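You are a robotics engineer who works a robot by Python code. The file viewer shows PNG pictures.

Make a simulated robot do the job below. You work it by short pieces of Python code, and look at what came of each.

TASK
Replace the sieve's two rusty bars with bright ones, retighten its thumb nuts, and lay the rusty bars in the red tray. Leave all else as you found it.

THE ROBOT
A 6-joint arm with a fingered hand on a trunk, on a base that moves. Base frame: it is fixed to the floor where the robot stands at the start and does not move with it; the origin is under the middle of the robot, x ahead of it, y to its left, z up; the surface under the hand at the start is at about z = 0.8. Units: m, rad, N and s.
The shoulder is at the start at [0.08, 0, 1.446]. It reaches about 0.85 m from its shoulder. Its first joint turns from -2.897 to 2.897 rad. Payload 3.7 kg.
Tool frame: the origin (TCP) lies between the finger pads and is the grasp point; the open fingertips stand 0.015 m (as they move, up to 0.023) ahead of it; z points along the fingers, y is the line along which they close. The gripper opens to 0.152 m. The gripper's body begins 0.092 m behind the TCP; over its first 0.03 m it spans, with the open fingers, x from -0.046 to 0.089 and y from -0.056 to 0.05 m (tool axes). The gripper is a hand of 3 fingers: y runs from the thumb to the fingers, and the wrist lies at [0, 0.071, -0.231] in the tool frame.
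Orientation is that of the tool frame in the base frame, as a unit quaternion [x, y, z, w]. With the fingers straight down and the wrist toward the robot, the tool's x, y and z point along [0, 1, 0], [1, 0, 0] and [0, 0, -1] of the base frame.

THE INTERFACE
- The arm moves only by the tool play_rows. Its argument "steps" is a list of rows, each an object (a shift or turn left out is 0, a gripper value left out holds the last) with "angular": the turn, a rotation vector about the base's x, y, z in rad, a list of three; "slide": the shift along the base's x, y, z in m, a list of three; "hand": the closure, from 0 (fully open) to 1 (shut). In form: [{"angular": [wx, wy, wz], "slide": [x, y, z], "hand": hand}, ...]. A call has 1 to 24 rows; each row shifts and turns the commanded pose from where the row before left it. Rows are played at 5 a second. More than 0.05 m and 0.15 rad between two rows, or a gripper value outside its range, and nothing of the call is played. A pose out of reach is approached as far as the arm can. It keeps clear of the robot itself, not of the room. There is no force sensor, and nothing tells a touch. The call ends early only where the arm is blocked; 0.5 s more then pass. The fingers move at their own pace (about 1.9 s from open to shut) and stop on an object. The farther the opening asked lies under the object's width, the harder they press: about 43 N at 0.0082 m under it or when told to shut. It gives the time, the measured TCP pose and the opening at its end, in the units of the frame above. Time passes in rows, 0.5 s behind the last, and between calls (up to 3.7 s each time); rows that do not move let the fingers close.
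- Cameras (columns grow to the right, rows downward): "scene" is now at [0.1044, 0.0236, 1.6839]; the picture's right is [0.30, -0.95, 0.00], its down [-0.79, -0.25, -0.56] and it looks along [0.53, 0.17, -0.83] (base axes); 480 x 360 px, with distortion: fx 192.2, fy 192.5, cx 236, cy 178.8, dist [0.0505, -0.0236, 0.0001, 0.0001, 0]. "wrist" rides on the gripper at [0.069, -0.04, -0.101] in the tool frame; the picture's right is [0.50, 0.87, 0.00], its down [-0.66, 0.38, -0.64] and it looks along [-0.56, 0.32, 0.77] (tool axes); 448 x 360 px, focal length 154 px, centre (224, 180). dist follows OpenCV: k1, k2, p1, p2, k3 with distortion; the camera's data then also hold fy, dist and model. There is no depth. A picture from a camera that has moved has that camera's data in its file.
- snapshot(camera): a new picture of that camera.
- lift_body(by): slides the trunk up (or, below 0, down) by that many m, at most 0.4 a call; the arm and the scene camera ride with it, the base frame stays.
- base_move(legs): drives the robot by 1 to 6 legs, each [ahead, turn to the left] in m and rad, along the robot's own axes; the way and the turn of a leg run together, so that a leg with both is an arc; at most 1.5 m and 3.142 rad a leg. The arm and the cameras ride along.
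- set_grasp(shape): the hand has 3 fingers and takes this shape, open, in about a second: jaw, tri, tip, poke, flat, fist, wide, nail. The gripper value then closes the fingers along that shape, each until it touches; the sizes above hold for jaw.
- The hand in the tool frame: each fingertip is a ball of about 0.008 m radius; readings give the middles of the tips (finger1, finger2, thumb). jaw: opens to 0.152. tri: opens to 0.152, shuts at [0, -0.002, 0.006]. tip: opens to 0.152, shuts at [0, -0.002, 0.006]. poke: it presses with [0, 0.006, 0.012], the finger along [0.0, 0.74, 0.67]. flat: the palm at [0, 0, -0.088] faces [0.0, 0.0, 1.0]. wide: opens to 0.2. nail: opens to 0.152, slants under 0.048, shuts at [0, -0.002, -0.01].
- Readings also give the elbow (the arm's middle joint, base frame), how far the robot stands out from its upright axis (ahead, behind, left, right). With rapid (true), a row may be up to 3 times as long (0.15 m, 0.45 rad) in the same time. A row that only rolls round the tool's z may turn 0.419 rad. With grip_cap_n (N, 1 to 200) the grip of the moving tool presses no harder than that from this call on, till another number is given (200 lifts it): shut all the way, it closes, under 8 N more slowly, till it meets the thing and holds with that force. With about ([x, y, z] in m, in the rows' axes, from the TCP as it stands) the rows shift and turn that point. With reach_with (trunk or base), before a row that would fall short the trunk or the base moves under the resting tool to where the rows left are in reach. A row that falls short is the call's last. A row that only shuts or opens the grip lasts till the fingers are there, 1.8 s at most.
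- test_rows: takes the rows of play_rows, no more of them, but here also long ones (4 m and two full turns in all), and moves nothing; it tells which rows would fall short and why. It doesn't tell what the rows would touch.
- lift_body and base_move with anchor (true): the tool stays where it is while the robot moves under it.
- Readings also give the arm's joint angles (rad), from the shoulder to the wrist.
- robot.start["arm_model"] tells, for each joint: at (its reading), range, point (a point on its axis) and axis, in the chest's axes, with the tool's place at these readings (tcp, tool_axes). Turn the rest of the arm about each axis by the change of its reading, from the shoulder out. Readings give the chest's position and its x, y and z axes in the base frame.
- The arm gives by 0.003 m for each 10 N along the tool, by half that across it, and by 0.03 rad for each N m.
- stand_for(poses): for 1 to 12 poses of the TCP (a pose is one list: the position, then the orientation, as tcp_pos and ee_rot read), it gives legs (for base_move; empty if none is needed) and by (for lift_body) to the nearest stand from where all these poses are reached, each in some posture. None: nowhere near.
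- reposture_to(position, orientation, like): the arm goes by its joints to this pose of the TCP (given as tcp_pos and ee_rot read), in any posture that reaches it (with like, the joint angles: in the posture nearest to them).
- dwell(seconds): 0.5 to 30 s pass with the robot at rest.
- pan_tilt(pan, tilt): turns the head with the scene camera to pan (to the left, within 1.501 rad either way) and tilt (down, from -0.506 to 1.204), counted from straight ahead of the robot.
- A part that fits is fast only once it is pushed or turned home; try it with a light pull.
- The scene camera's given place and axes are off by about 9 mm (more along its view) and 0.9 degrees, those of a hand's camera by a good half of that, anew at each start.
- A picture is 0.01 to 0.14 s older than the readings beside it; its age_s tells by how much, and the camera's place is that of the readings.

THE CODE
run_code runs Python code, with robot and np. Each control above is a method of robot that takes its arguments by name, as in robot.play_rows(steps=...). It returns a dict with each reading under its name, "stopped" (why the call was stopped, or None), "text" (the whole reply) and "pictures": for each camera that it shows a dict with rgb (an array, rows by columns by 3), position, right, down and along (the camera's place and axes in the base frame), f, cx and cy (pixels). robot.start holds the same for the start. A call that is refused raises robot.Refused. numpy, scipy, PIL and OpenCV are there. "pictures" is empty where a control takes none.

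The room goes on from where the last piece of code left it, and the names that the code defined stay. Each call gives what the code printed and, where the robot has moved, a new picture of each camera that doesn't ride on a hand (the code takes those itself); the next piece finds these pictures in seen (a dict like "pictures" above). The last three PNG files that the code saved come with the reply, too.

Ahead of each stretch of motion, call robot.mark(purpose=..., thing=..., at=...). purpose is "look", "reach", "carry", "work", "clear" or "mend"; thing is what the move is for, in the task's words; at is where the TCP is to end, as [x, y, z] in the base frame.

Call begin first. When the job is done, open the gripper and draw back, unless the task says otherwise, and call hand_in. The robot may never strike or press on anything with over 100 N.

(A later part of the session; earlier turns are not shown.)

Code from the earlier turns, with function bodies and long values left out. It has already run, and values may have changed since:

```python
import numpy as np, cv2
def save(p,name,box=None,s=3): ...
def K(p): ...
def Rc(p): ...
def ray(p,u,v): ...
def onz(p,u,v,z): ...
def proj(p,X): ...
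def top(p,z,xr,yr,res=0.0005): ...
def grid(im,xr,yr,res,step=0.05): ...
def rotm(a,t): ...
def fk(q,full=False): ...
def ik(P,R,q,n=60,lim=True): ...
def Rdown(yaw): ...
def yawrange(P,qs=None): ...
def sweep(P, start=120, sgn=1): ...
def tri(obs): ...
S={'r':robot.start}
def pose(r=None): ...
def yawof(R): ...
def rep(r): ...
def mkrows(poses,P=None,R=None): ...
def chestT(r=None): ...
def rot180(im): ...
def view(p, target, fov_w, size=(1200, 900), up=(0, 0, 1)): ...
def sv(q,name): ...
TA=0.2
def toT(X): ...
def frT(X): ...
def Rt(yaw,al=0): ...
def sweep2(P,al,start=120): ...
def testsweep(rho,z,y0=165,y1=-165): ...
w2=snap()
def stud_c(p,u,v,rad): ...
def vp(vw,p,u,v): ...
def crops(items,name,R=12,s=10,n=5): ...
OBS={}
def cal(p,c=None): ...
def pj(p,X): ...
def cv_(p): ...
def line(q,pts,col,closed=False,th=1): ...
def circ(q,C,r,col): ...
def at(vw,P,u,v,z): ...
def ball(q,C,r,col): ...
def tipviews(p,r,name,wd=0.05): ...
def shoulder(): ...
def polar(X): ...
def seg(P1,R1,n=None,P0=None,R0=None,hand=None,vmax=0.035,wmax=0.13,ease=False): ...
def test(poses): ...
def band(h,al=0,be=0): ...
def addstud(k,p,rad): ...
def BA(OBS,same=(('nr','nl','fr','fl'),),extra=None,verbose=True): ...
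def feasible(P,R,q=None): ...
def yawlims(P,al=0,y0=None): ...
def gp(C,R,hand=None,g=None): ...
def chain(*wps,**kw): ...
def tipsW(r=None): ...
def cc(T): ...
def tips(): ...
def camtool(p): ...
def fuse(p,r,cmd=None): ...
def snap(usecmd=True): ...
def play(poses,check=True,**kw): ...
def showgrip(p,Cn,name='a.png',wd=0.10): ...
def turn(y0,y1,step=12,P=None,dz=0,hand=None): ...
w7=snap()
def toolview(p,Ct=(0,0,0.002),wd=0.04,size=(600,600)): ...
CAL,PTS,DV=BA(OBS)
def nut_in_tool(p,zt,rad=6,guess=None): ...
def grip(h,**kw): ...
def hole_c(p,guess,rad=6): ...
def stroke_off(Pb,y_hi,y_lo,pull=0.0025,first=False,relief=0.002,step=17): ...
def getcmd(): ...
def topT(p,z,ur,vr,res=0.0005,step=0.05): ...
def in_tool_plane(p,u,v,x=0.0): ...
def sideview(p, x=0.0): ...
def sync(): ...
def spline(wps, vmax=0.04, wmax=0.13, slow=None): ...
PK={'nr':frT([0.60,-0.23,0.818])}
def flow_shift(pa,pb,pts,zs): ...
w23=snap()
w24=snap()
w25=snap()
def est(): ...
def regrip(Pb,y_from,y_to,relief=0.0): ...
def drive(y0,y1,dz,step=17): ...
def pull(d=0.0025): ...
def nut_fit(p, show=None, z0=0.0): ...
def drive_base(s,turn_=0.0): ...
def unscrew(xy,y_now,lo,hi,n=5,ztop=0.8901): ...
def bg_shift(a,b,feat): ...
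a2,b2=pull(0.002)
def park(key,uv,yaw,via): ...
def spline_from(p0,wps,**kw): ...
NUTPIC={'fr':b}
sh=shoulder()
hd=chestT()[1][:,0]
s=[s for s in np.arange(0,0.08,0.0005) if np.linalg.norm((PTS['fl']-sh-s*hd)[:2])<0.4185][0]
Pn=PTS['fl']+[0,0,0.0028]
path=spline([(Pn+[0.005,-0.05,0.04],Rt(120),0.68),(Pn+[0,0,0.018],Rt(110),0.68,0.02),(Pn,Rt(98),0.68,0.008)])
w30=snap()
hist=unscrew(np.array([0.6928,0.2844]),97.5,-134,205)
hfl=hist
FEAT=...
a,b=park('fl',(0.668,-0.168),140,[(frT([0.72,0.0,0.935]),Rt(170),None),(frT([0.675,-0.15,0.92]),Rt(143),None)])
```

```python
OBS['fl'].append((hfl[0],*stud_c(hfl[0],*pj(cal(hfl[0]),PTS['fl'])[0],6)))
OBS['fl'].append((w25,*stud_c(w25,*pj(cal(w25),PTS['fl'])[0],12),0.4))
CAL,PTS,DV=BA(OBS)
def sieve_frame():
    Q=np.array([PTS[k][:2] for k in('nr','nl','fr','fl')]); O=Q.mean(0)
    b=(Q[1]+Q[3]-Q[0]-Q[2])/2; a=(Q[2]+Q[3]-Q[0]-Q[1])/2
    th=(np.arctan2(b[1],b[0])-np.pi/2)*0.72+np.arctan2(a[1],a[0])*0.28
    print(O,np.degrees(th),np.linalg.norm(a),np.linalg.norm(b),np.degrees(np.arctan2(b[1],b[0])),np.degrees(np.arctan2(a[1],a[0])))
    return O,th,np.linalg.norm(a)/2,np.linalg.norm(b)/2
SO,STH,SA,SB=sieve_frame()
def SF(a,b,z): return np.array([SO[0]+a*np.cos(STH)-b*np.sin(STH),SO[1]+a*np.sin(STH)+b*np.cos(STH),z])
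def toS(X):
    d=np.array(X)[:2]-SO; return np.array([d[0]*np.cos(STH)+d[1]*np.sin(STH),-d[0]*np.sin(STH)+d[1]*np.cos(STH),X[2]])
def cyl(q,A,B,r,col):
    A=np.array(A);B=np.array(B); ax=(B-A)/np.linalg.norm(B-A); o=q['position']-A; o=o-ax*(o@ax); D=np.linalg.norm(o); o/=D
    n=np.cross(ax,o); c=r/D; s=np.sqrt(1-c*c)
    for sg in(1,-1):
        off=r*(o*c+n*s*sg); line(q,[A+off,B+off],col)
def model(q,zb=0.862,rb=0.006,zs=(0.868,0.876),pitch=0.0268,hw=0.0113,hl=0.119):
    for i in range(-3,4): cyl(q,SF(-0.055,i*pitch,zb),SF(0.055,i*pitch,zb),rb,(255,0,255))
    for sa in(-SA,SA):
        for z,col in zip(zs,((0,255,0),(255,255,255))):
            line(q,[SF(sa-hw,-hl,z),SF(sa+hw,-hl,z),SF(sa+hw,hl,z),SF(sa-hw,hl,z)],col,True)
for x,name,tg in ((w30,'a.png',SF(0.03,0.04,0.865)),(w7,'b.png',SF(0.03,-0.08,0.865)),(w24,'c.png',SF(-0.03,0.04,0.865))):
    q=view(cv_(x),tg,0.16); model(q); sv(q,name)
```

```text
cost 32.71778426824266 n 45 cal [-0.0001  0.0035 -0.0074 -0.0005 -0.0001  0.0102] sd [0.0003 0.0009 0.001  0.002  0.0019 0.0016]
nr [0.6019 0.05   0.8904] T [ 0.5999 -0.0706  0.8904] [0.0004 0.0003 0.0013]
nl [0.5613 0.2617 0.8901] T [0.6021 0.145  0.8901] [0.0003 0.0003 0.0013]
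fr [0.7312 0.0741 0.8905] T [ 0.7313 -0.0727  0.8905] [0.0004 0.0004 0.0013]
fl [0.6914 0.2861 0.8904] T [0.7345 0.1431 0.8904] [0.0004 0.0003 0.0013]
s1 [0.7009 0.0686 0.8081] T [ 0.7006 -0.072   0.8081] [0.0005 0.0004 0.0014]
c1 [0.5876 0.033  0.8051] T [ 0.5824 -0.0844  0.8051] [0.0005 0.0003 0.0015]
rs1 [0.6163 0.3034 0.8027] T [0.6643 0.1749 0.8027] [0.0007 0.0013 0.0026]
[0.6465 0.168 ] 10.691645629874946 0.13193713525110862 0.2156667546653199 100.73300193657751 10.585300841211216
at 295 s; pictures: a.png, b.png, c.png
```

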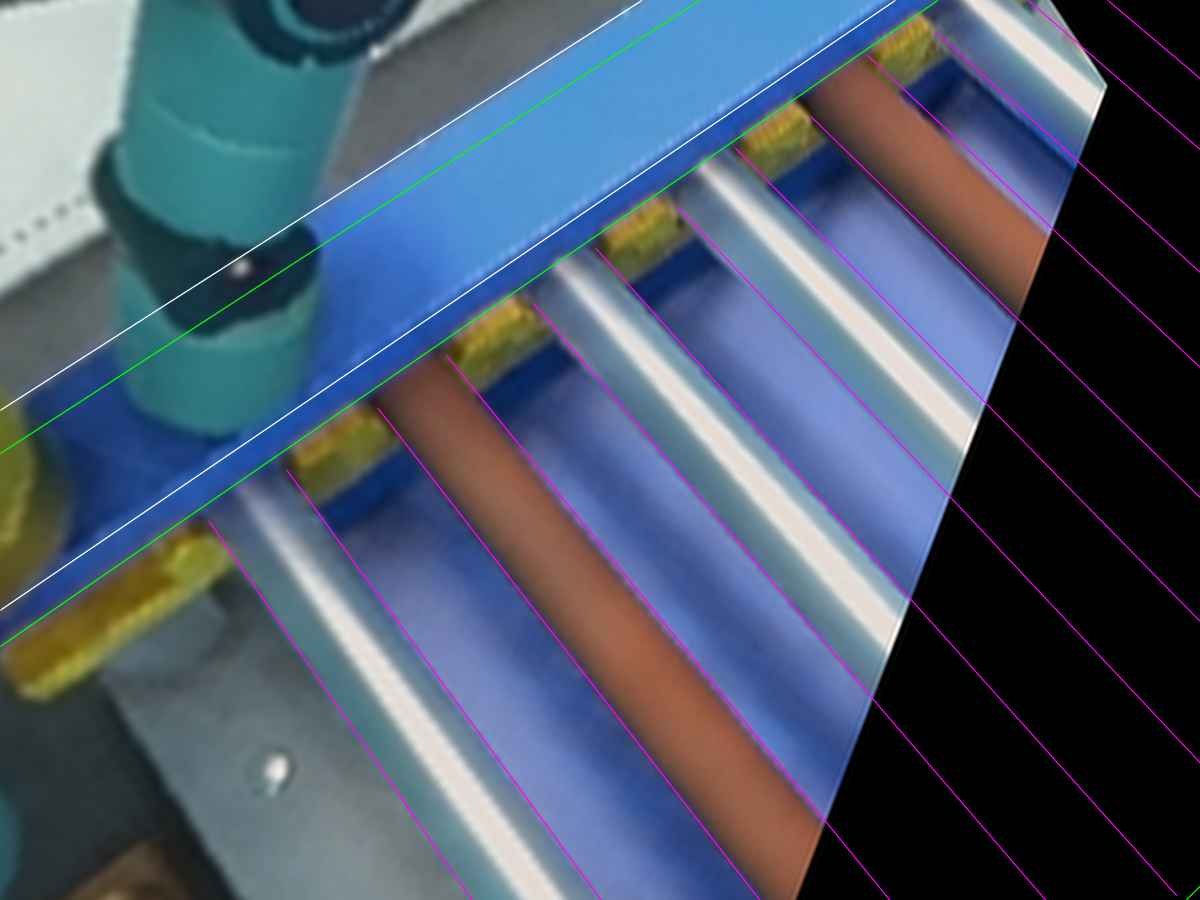

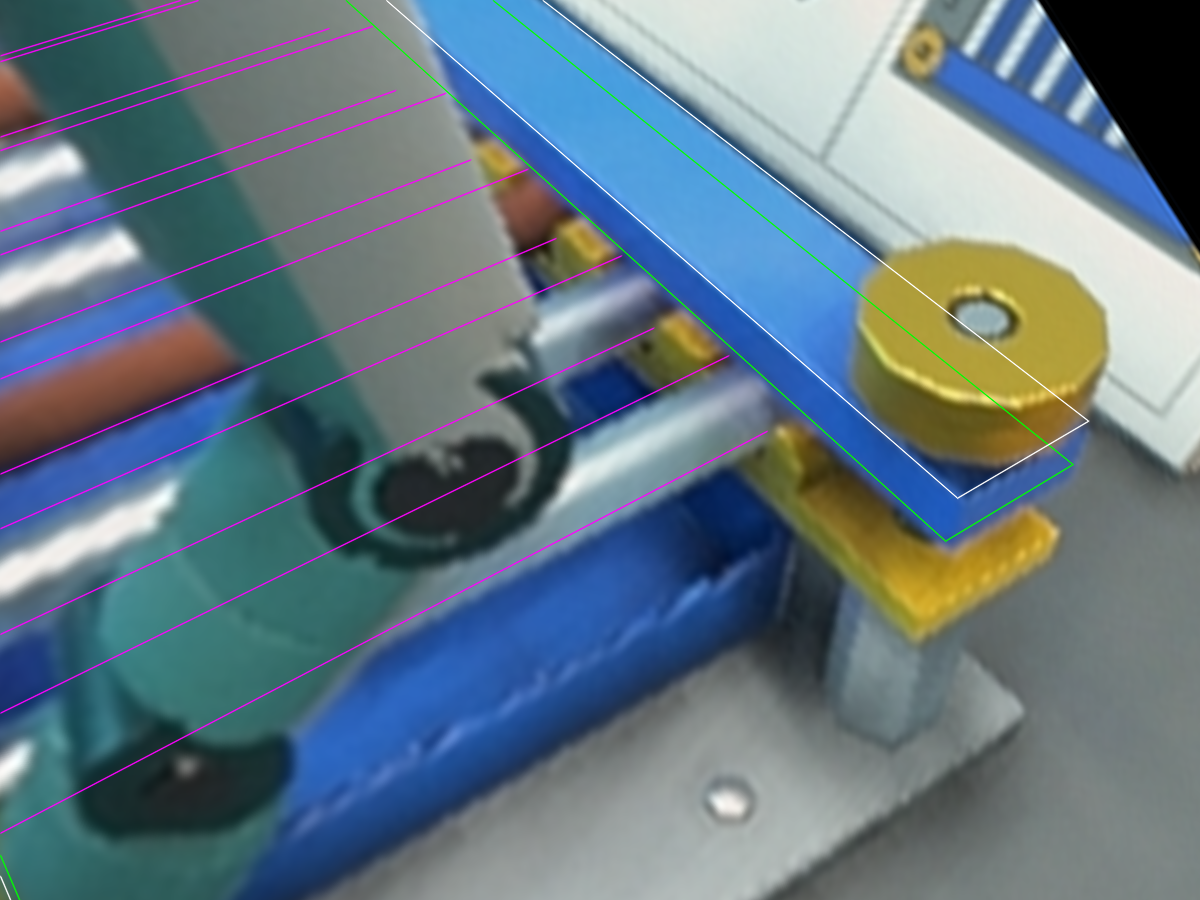

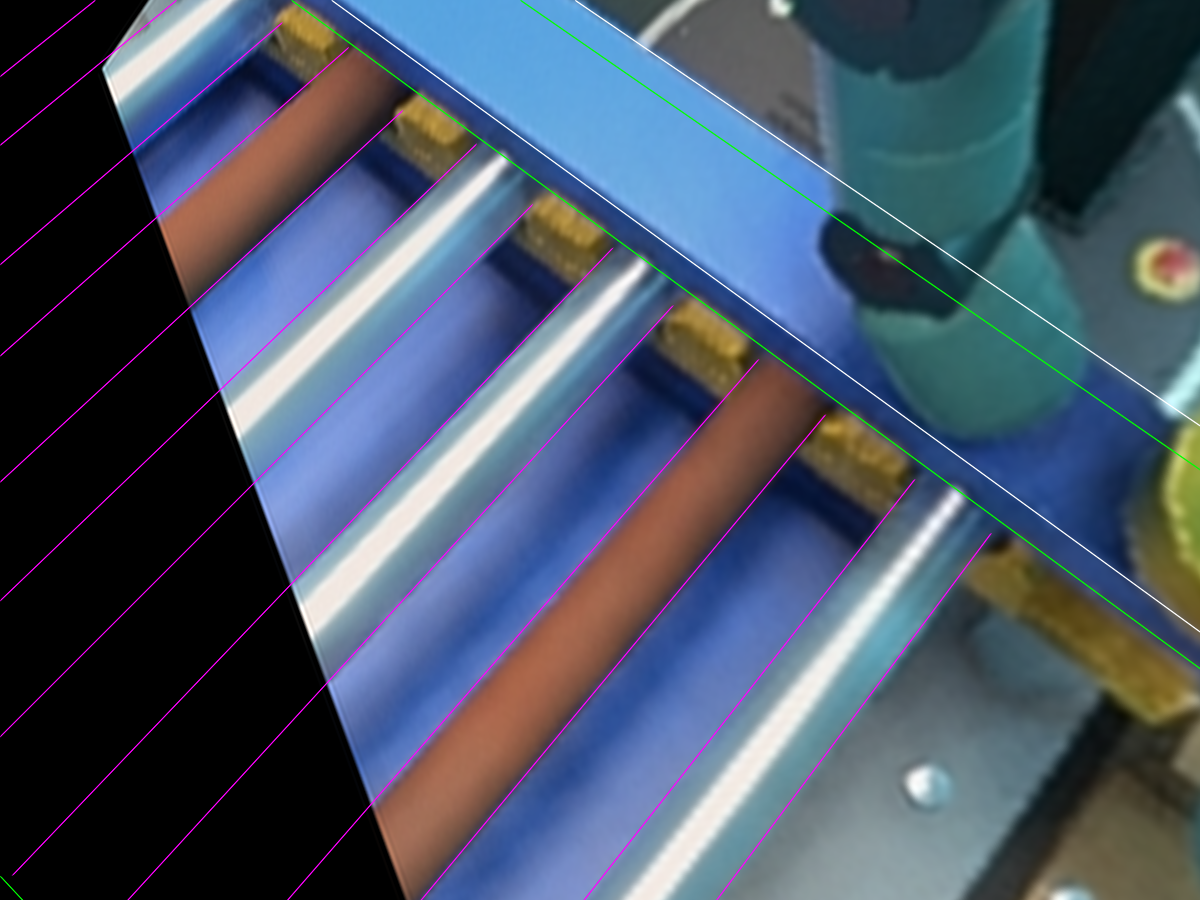

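```python
sv(np.hstack([topT(cal(w24),0.809,(0.52,0.86),(0.14,0.46),0.0004,0.02)]),'a.png')
sv(np.hstack([topT(cal(w30),0.809,(0.52,0.86),(0.14,0.46),0.0004,0.02)]),'b.png')
sv(np.hstack([topT(cal(w25),0.809,(0.52,0.86),(0.14,0.46),0.0004,0.02)]),'c.png')
```

```text
at 295 s; pictures: a.png, b.png, c.png
```

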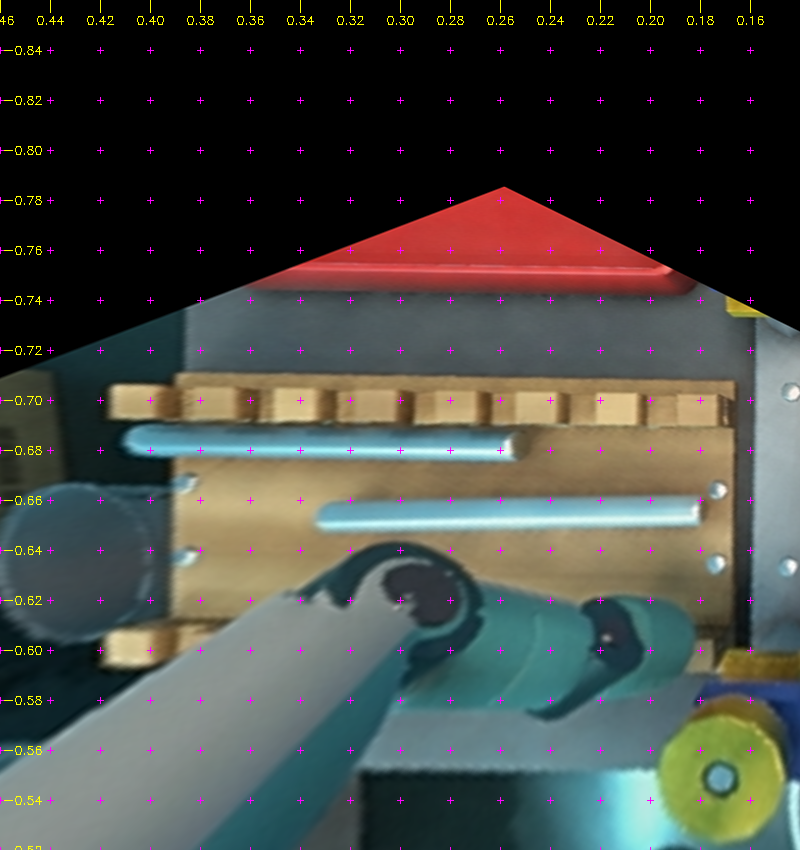

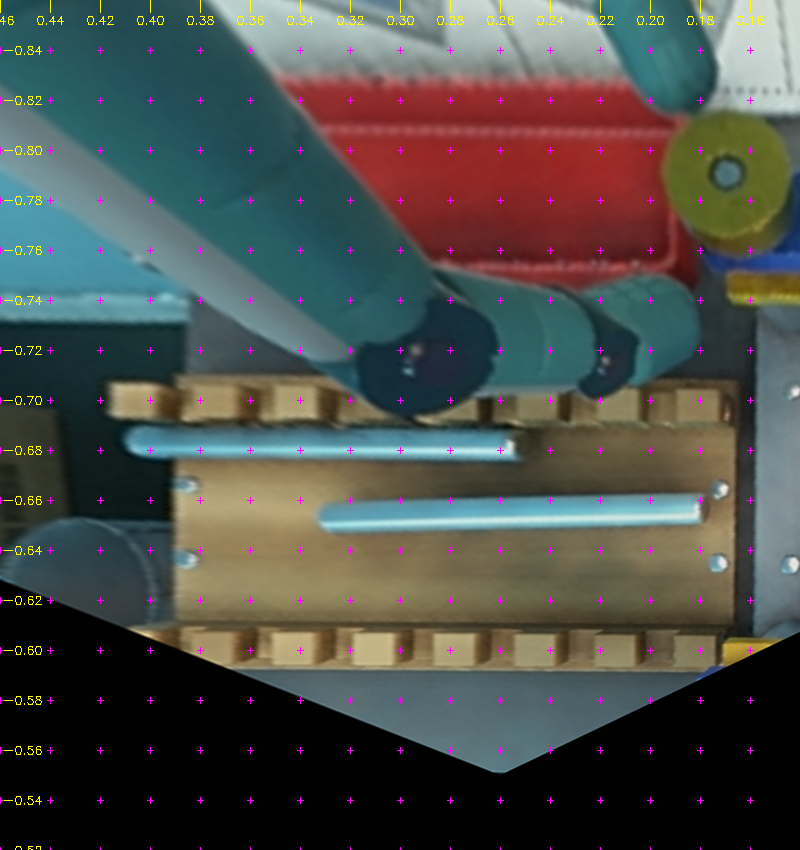

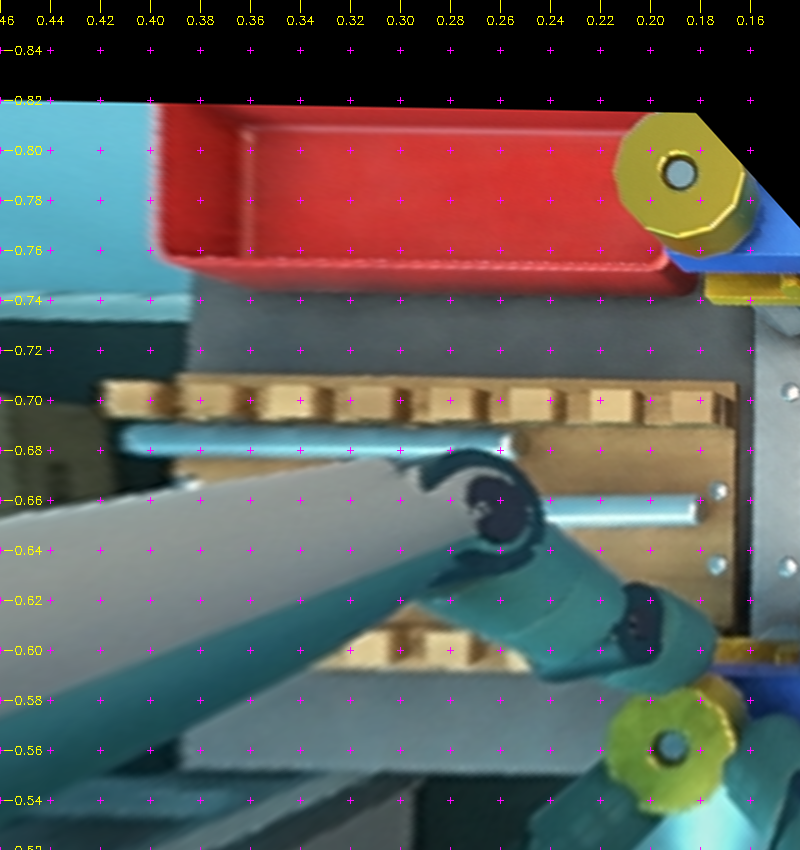

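```python
qa=view(cal(w23),frT([0.69,0.27,0.815]),0.13); sv(qa,'a.png')
qb=view(cal(w24),frT([0.69,0.27,0.815]),0.13,up=frT([1,0,0.2])); sv(qb,'b.png')
qc=view(cal(w2),frT([0.69,0.27,0.815]),0.13); sv(qc,'c.png')
print(toT(qa['position']),toT(qb['position']),toT(qc['position']))
```

```text
[0.5297 0.1075 1.0014] [0.6758 0.1081 1.0025] [0.6219 0.0366 1.1094]
at 295 s; pictures: a.png, b.png, c.png
```

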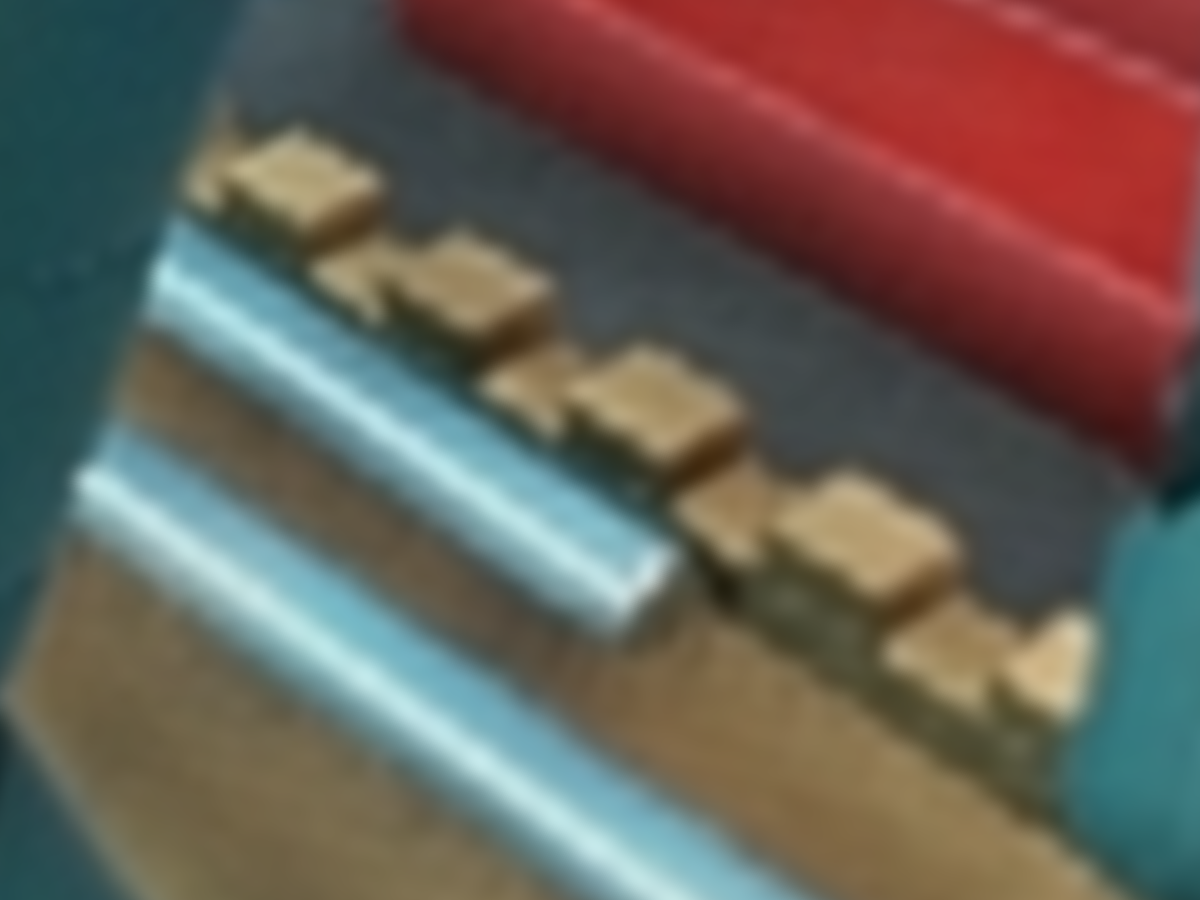

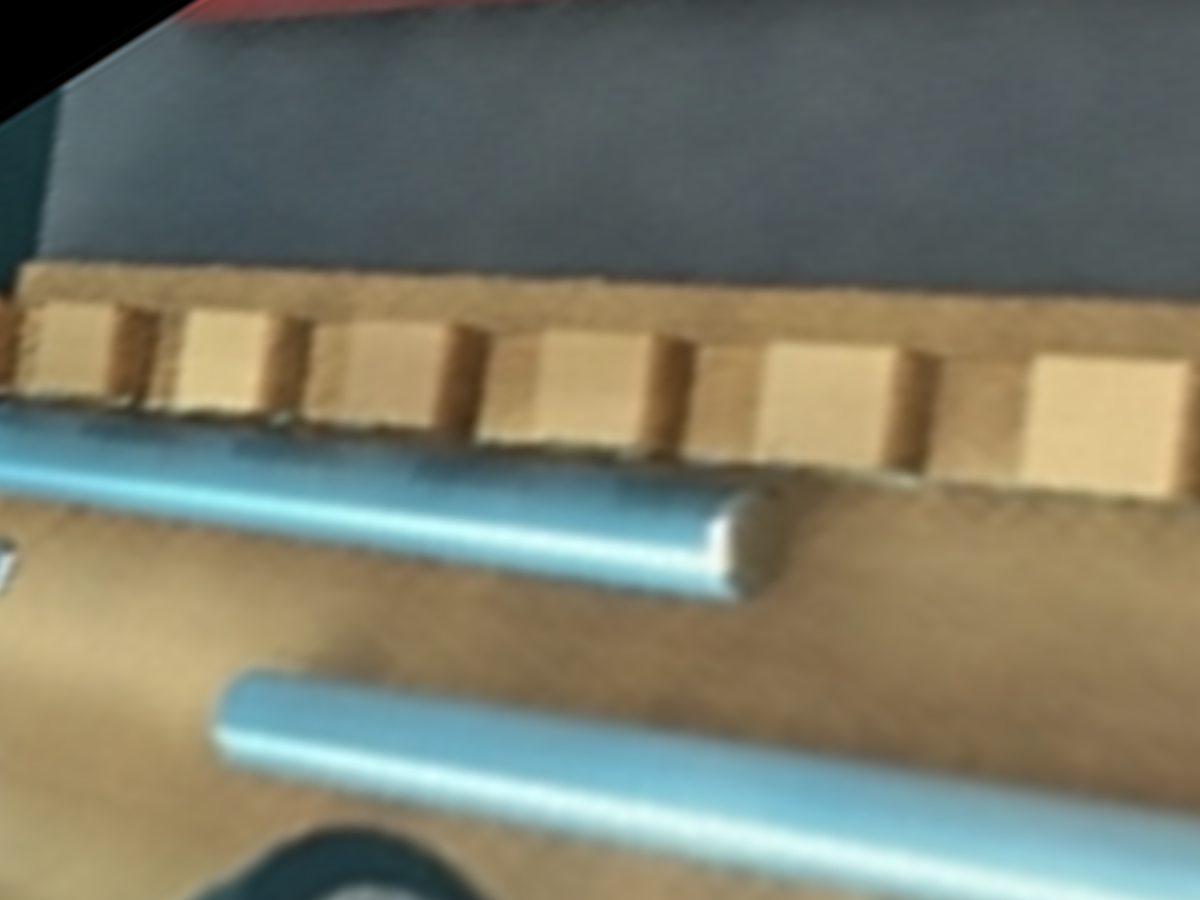

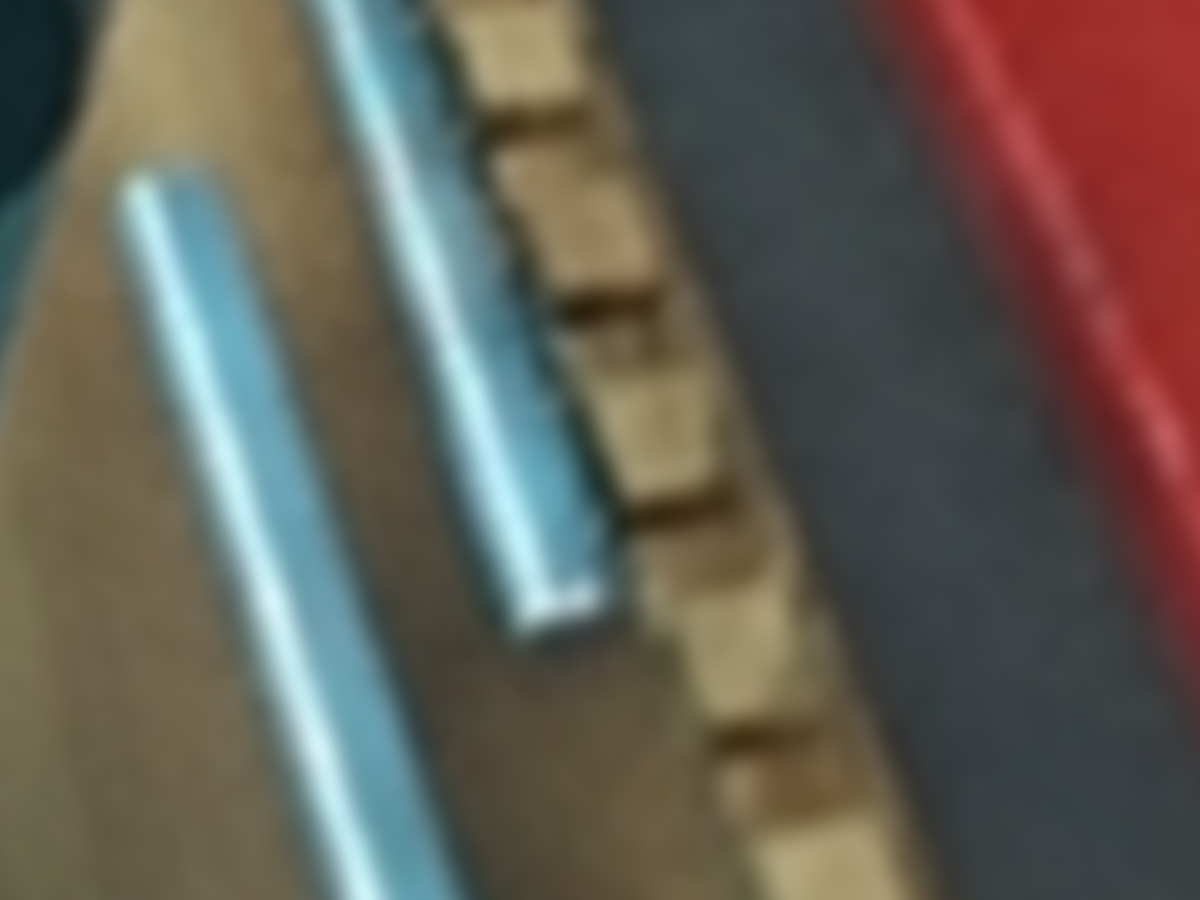

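```python
def T3(obs): X,e=tri(obs); return toT(X),np.round(e,0).tolist()
print('tooth3 top near-right',T3([(qa,880,600),(qb,882,468)]))
print('tooth3 top far-right',T3([(qa,958,548),(qb,897,347)]))
print('tooth3 top near-left',T3([(qa,772,528),(qb,755,460)]))
print('notch floor near-left',T3([(qa,885,652),(qb,922,480)]))
print('tooth4 top near-right',T3([(qa,660,465),(qb,640,447)]))
print('B right end top',T3([(qa,645,575),(qb,722,530)]))
for z in (0.80,0.804): print('rail foot',toT(onz(qa,900,715,z)),'tray foot',toT(onz(qa,900,335,z)))
print('tray rim',[toT(onz(qa,900,178,z)) for z in (0.815,0.82,0.825,0.83)],[toT(onz(cal(w24),*pj(cal(w24),frT([0.7525,0.26,0.809]))[0],z)) for z in (0.815,0.82,0.825,0.83)])
sv(topT(cal(a2),0.802,(0.55,1.0),(-0.32,-0.08),0.0005,0.02),'a.png')
```

```text
tooth3 top near-right (array([0.6901, 0.2307, 0.8188]), [[-2.0, -2.0], [3.0, 0.0]])
tooth3 top far-right (array([0.7019, 0.2305, 0.8187]), [[-2.0, -3.0], [4.0, 0.0]])
tooth3 top near-left (array([0.6899, 0.2451, 0.8196]), [[-2.0, -3.0], [4.0, 0.0]])
notch floor near-left (array([0.6897, 0.2294, 0.8131]), [[-3.0, -4.0], [5.0, 1.0]])
tooth4 top near-right (array([0.6904, 0.2616, 0.8179]), [[-2.0, -2.0], [3.0, 0.0]])
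B right end top (array([0.6829, 0.256 , 0.8101]), [[0.0, 1.0], [-1.0, -0.0]])
rail foot [0.6945 0.2299 0.8   ] tray foot [0.745 0.273 0.8  ]
rail foot [0.6912 0.2274 0.804 ] tray foot [0.7407 0.2697 0.804 ]
tray rim [array([0.7536, 0.2818, 0.815 ]), array([0.7476, 0.2771, 0.82  ]), array([0.7416, 0.2724, 0.825 ]), array([0.7356, 0.2678, 0.83  ])] [array([0.7501, 0.2553, 0.815 ]), array([0.7481, 0.2514, 0.82  ]), array([0.7462, 0.2474, 0.825 ]), array([0.7442, 0.2435, 0.83  ])]
at 295 s; pictures: a.png
```

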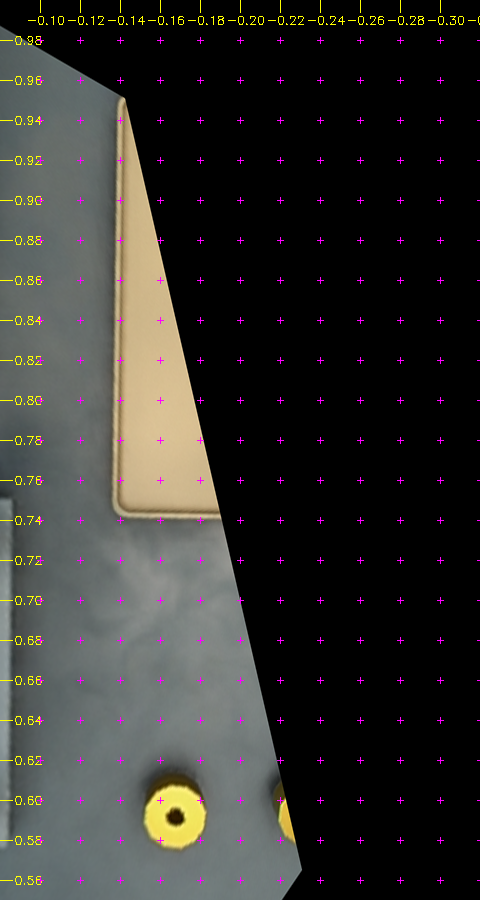

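```python
YS=np.degrees(STH); YT=np.degrees(TA)
KEY={
 'nstrip':[(SF(-SA,0.0134,z),YS+180) for z in (0.879,0.915)],
 'fstrip':[(SF(SA,0.0134,z),YS+180) for z in (0.879,0.915)],
 'padA':[(frT([0.845,-0.17,z]),YT+90) for z in (0.815,0.85)],
 'padB':[(frT([0.845,-0.226,z]),YT+90) for z in (0.815,0.85)],
 'bar2':[(SF(0,0.0536,z),YS+90) for z in (0.87,0.905)],
 'bar5':[(SF(0,-0.0268,z),YS+90) for z in (0.87,0.905)],
 'tray':[(frT([0.78,0.275,z]),YT+180) for z in (0.818,0.86)],
 'rackA':[(frT([0.655,0.255,z]),YT+180) for z in (0.818,0.90)],
 'rackB':[(frT([0.68,0.315,z]),YT+180) for z in (0.818,0.90)]}
def feas_at(c,hd,P,yaw):
    Rch=rotm([0,0,1],hd); best=None
    q,e=ik(Rch.T@(P-c),Rch.T@Rt(yaw),[0,0.3,0,1.3,-0.4,-1.0,-2.2],60)
    return e<5e-4 and q[3]>0.25
c0,Rch=chestT(); hd=np.arctan2(Rch[1,0],Rch[0,0])
for s in (0,0.03,0.06,0.09):
    for z in (1.478,1.44,1.40,1.36,1.32):
        c=c0+s*Rch[:,0]; c[2]=z
        print(s,z,[k for k,v in KEY.items() if not all(feas_at(c,hd,*x) for x in v)])
```

```text
0 1.478 ['padA', 'padB', 'tray']
0 1.44 ['padA', 'padB', 'bar2', 'tray']
0 1.4 ['padA', 'padB', 'bar2', 'bar5']
0 1.36 ['bar2', 'bar5']
0 1.32 ['bar2', 'bar5']
0.03 1.478 ['padA', 'padB', 'bar2', 'tray']
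0.03 1.44 ['padA', 'padB', 'bar2', 'bar5']
0.03 1.4 ['bar2', 'bar5']
0.03 1.36 ['bar2', 'bar5']
0.03 1.32 ['nstrip', 'bar2', 'bar5']
0.06 1.478 ['padA', 'padB', 'bar2']
0.06 1.44 ['bar2', 'bar5']
0.06 1.4 ['bar2', 'bar5']
0.06 1.36 ['bar2', 'bar5']
0.06 1.32 ['nstrip', 'bar2', 'bar5']
0.09 1.478 ['bar2']
0.09 1.44 ['bar2', 'bar5']
0.09 1.4 ['bar2', 'bar5']
0.09 1.36 ['nstrip', 'bar2', 'bar5']
0.09 1.32 ['nstrip', 'bar2', 'bar5']
at 295 s; pictures: none, as the robot has not moved
```

```python
print('card',T3([(cal(a2),176/2-.25,314/2-.25),(cal(w30),35/2-.25,380/2-.25)]),T3([(cal(a2),269/2-.25,285/2-.25),(cal(w30),93/2-.25,305/2-.25)]))
def strip_pose(sa,z,b=0.0134): return SF(sa-0.006,b,z)
Pg=strip_pose(-SA,0.879)
robot.mark(purpose='reach',thing='near clamp strip',at=Pg.tolist())
path=spline([(PK['fl']+[0,0,0.02],Rt(140),0.68,0.012),(frT([0.665,-0.165,0.90]),Rt(148),0.66),(frT([0.63,-0.06,0.935]),Rt(170),0.64),(Pg+[0,0,0.03],Rt(YS+180),0.64,0.03)])
play(path); tips()
w31=snap(); save(w31,'a.png',None,2)
def showtips(q,p,col=(255,0,0),dz=0):
    P,R=p['tool']
    for t in P+p['tips']@R.T: ball(q,t+[0,0,dz],0.008,col)
q=view(cal(w31),SF(-SA,0.0134,0.876),0.16); model(q); showtips(q,w31); showtips(q,w31,(255,255,0),-0.03); sv(q,'b.png')
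```

```text
card (array([ 0.8614, -0.0466,  0.8798]), [[0.0, -0.0], [-0.0, 0.0]]) (array([ 0.8368, -0.0465,  0.8374]), [[0.0, -0.0], [0.0, 0.0]])
t 297.4 P [0.5723 0.1668 0.9107] yaw -169.4 z [ 0.001  0.002 -1.   ] w 0.0552 stopped None q [-0.482, -0.325, 0.0, 2.026, -0.319, -1.073, -2.634] chest [0.2708, 0.031, 1.4762]
  dev mm [-1.  -1.   1.7] deg [ 0.09 -0.07 -0.14]
tips [[0.0307, 0.0181, 0.0059], [-0.0307, 0.0181, 0.0054], [-0.0003, -0.0363, 0.0062]] centre tool (array([-0.    , -0.0004,  0.0058]), np.float64(0.035863019502268195)) world [0.5727 0.1669 0.9049]
at 297 s; pictures: scene, a.png, b.png
```

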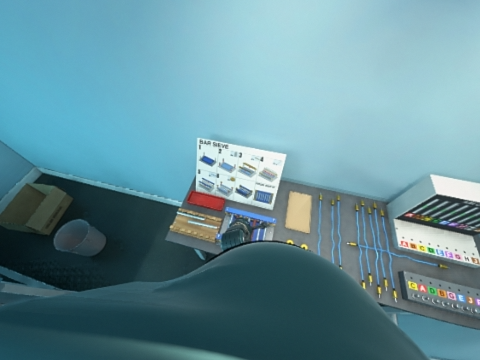

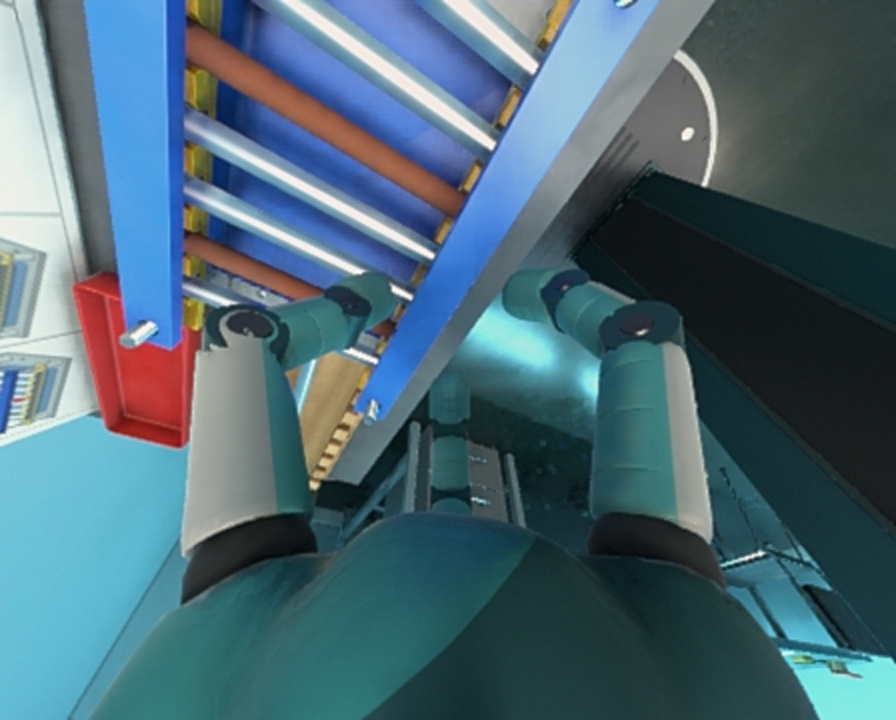

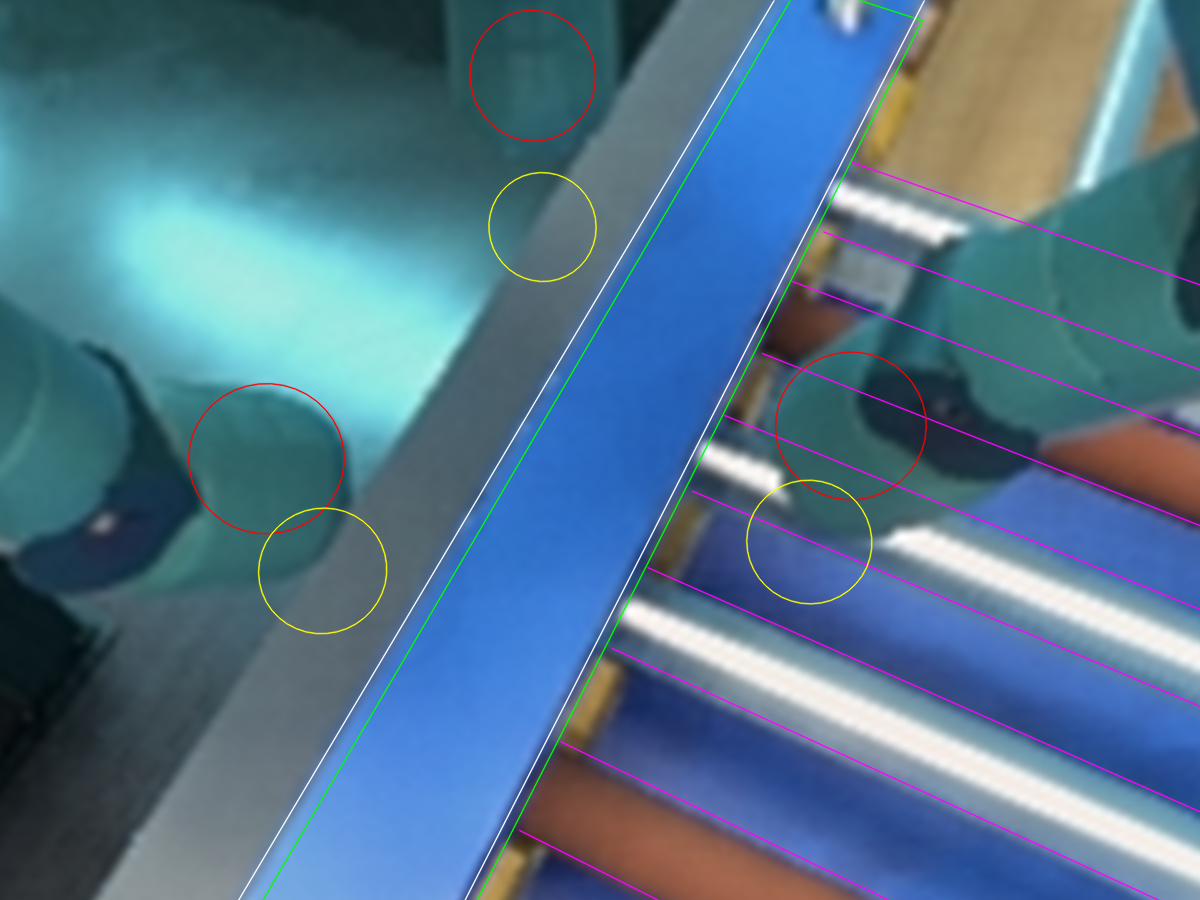

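```python
play(spline([(Pg+[0,0,0.008],S['R'],None,0.015),(Pg,S['R'],None,0.005)])); tips()
w32=snap()
grip(1.0,grip_cap_n=20); tips()
w33=snap()
ims=[]
for x in (w32,w33):
    q=view(cal(x),SF(-SA,0.0134,0.876),0.12,(800,800)); model(q); showtips(q,x); ims.append(q['rgb'])
sv(np.hstack(ims),'a.png'); save(w33,'b.png',None,2)
```

```text
t 298.6 P [0.5737 0.168  0.8813] yaw -169.4 z [ 0.001  0.004 -1.   ] w 0.0552 stopped None q [-0.482, -0.314, 0.0, 1.908, -0.34, -0.969, -2.592] chest [0.2709, 0.031, 1.4762]
  dev mm [0.4 0.2 2.3] deg [ 0.25 -0.06 -0.14]
tips [[0.0307, 0.0181, 0.0059], [-0.0307, 0.0181, 0.0054], [-0.0003, -0.0363, 0.0062]] centre tool (array([-0.    , -0.0004,  0.0058]), np.float64(0.035863019502268195)) world [0.5741 0.1681 0.8755]
t 300.3 P [0.5723 0.169  0.8803] yaw -169.4 z [ 0.001  0.004 -1.   ] w 0.0324 stopped None q [-0.483, -0.316, 0.0, 1.909, -0.339, -0.97, -2.592] chest [0.2702, 0.0313, 1.4758]
  dev mm [-1.   1.2  1.3] deg [ 0.25 -0.06 -0.14]
tips [[0.0222, 0.0119, 0.0068], [-0.0175, 0.0105, 0.0072], [-0.0001, -0.0271, 0.0059]] centre tool (array([ 0.0028, -0.0029,  0.0066]), np.float64(0.02436902308260291)) world [0.5757 0.1668 0.8737]
at 300 s; pictures: scene, a.png, b.png
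```

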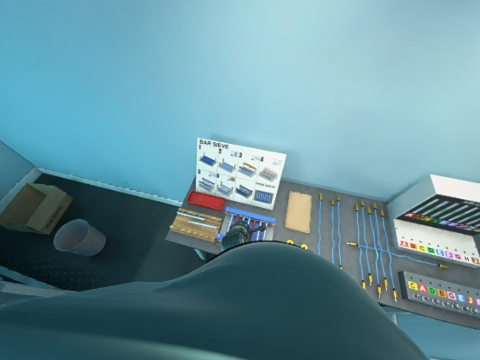

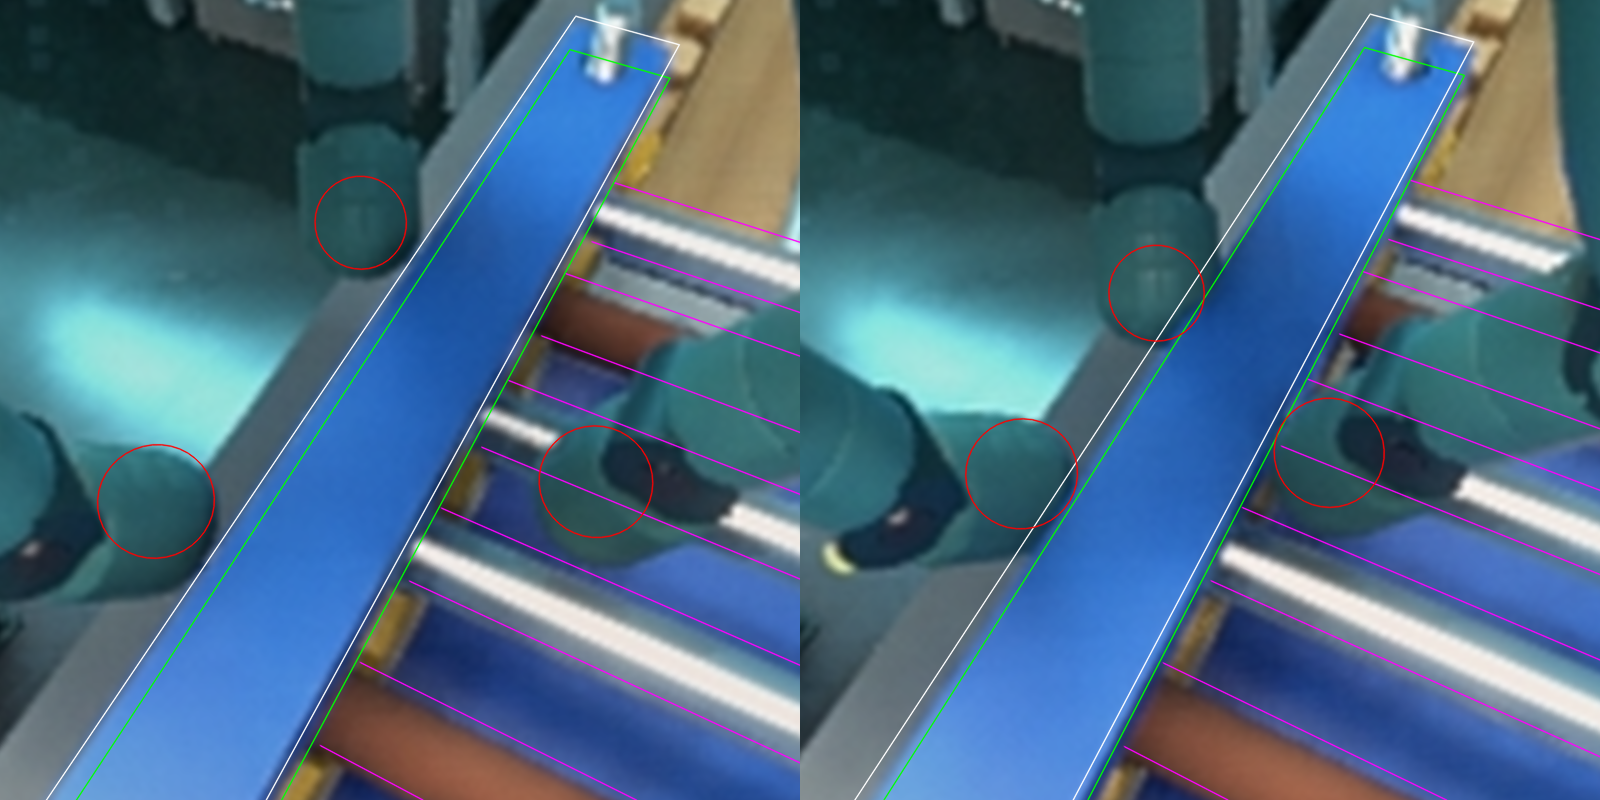

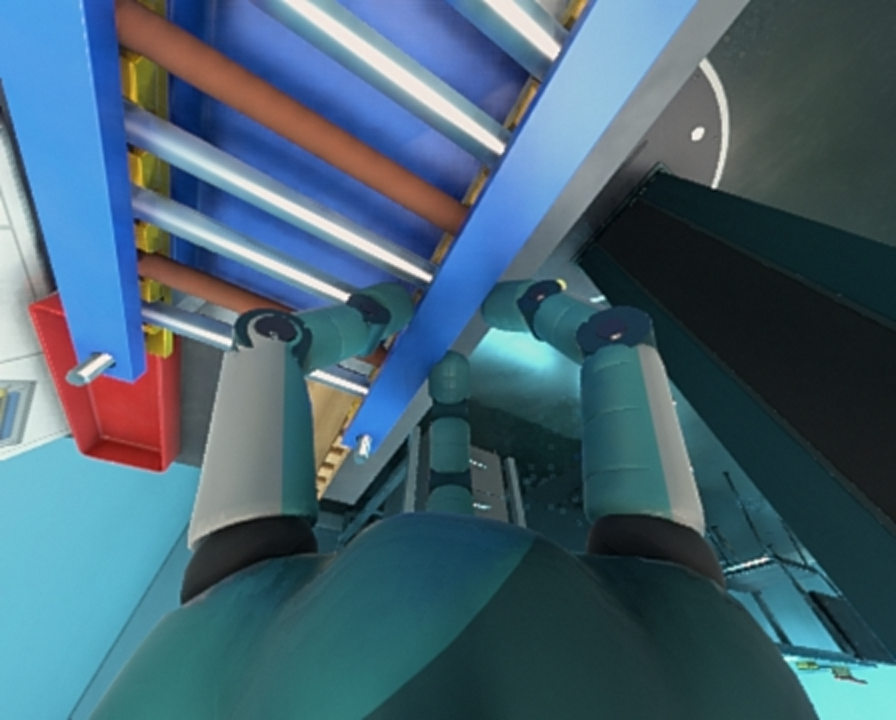

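```python
robot.mark(purpose='carry',thing='near clamp strip (to the pad)',at=frT([0.8475,-0.214,0.815]).tolist())
P=S['P'].copy()
play([(P+[0,0,dz],S['R'],None) for dz in (0.002,0.005,0.009,0.013)]); tips()
w34=snap(); save(w34,'b.png',None,2)
```

```text
t 301.6 P [0.5691 0.1674 0.8914] yaw -169.4 z [-0.006 -0.001 -1.   ] w 0.0284 stopped None q [-0.485, -0.323, 0.0, 1.953, -0.33, -1.014, -2.606] chest [0.2697, 0.0305, 1.4772]
  dev mm [-4.2 -0.4 -0.6] deg [-0.03  0.32 -0.14]
tips [[0.0105, 0.0059, 0.0007], [-0.0086, 0.0045, 0.0037], [-0.0001, -0.0271, 0.0059]] centre tool (array([ 0.002 , -0.0096,  0.0034]), np.float64(0.01764655229551579)) world [0.5789 0.1672 0.8879]
at 302 s; pictures: scene, b.png
```

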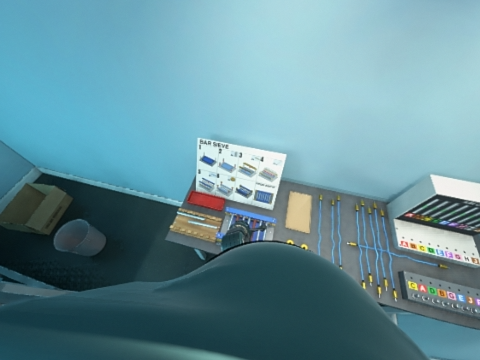

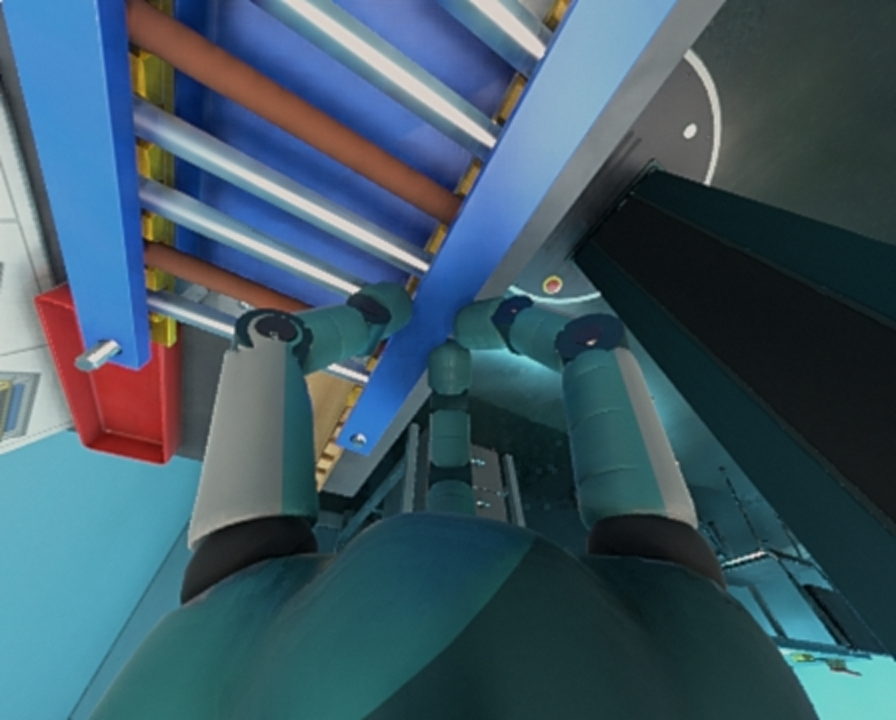

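```python
robot.mark(purpose='mend',thing='near clamp strip',at=P.tolist())
play([(P+[0,0,dz],S['R'],None) for dz in (0.010,0.007,0.004,0.002)],check=False); tips()
a=snap()
grip(0.64); tips()
b=snap()
sv(np.hstack([cv2.resize(x['rgb'][:260,100:380],None,fx=3,fy=3,interpolation=cv2.INTER_CUBIC) for x in (a,b)]),'a.png')
```

```text
t 302.9 P [0.5682 0.1681 0.8845] yaw -169.4 z [-0.002  0.001 -1.   ] w 0.0282 stopped None q [-0.49, -0.319, 0.0, 1.922, -0.344, -0.984, -2.587] chest [0.2695, 0.0306, 1.4757]
  dev mm [-5.1  0.3  3.5] deg [ 0.07  0.09 -0.14]
tips [[0.0105, 0.0059, 0.0007], [-0.0086, 0.0045, 0.0037], [-0.0001, -0.0271, 0.0059]] centre tool (array([ 0.002 , -0.0096,  0.0034]), np.float64(0.01764655229551579)) world [0.578  0.1679 0.8811]
t 304.5 P [0.5731 0.1681 0.8835] yaw -169.4 z [ 0.001  0.004 -1.   ] w 0.0547 stopped None q [-0.483, -0.316, 0.0, 1.913, -0.34, -0.974, -2.592] chest [0.2703, 0.0305, 1.4765]
  dev mm [-0.2  0.3  2.5] deg [ 0.25 -0.06 -0.14]
tips [[0.0309, 0.0179, 0.0058], [-0.0323, 0.0184, 0.0054], [-0.0003, -0.0359, 0.0065]] centre tool (array([-0.0008,  0.0004,  0.0059]), np.float64(0.036264461024078654)) world [0.5726 0.1689 0.8776]
at 304 s; pictures: scene, a.png
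```

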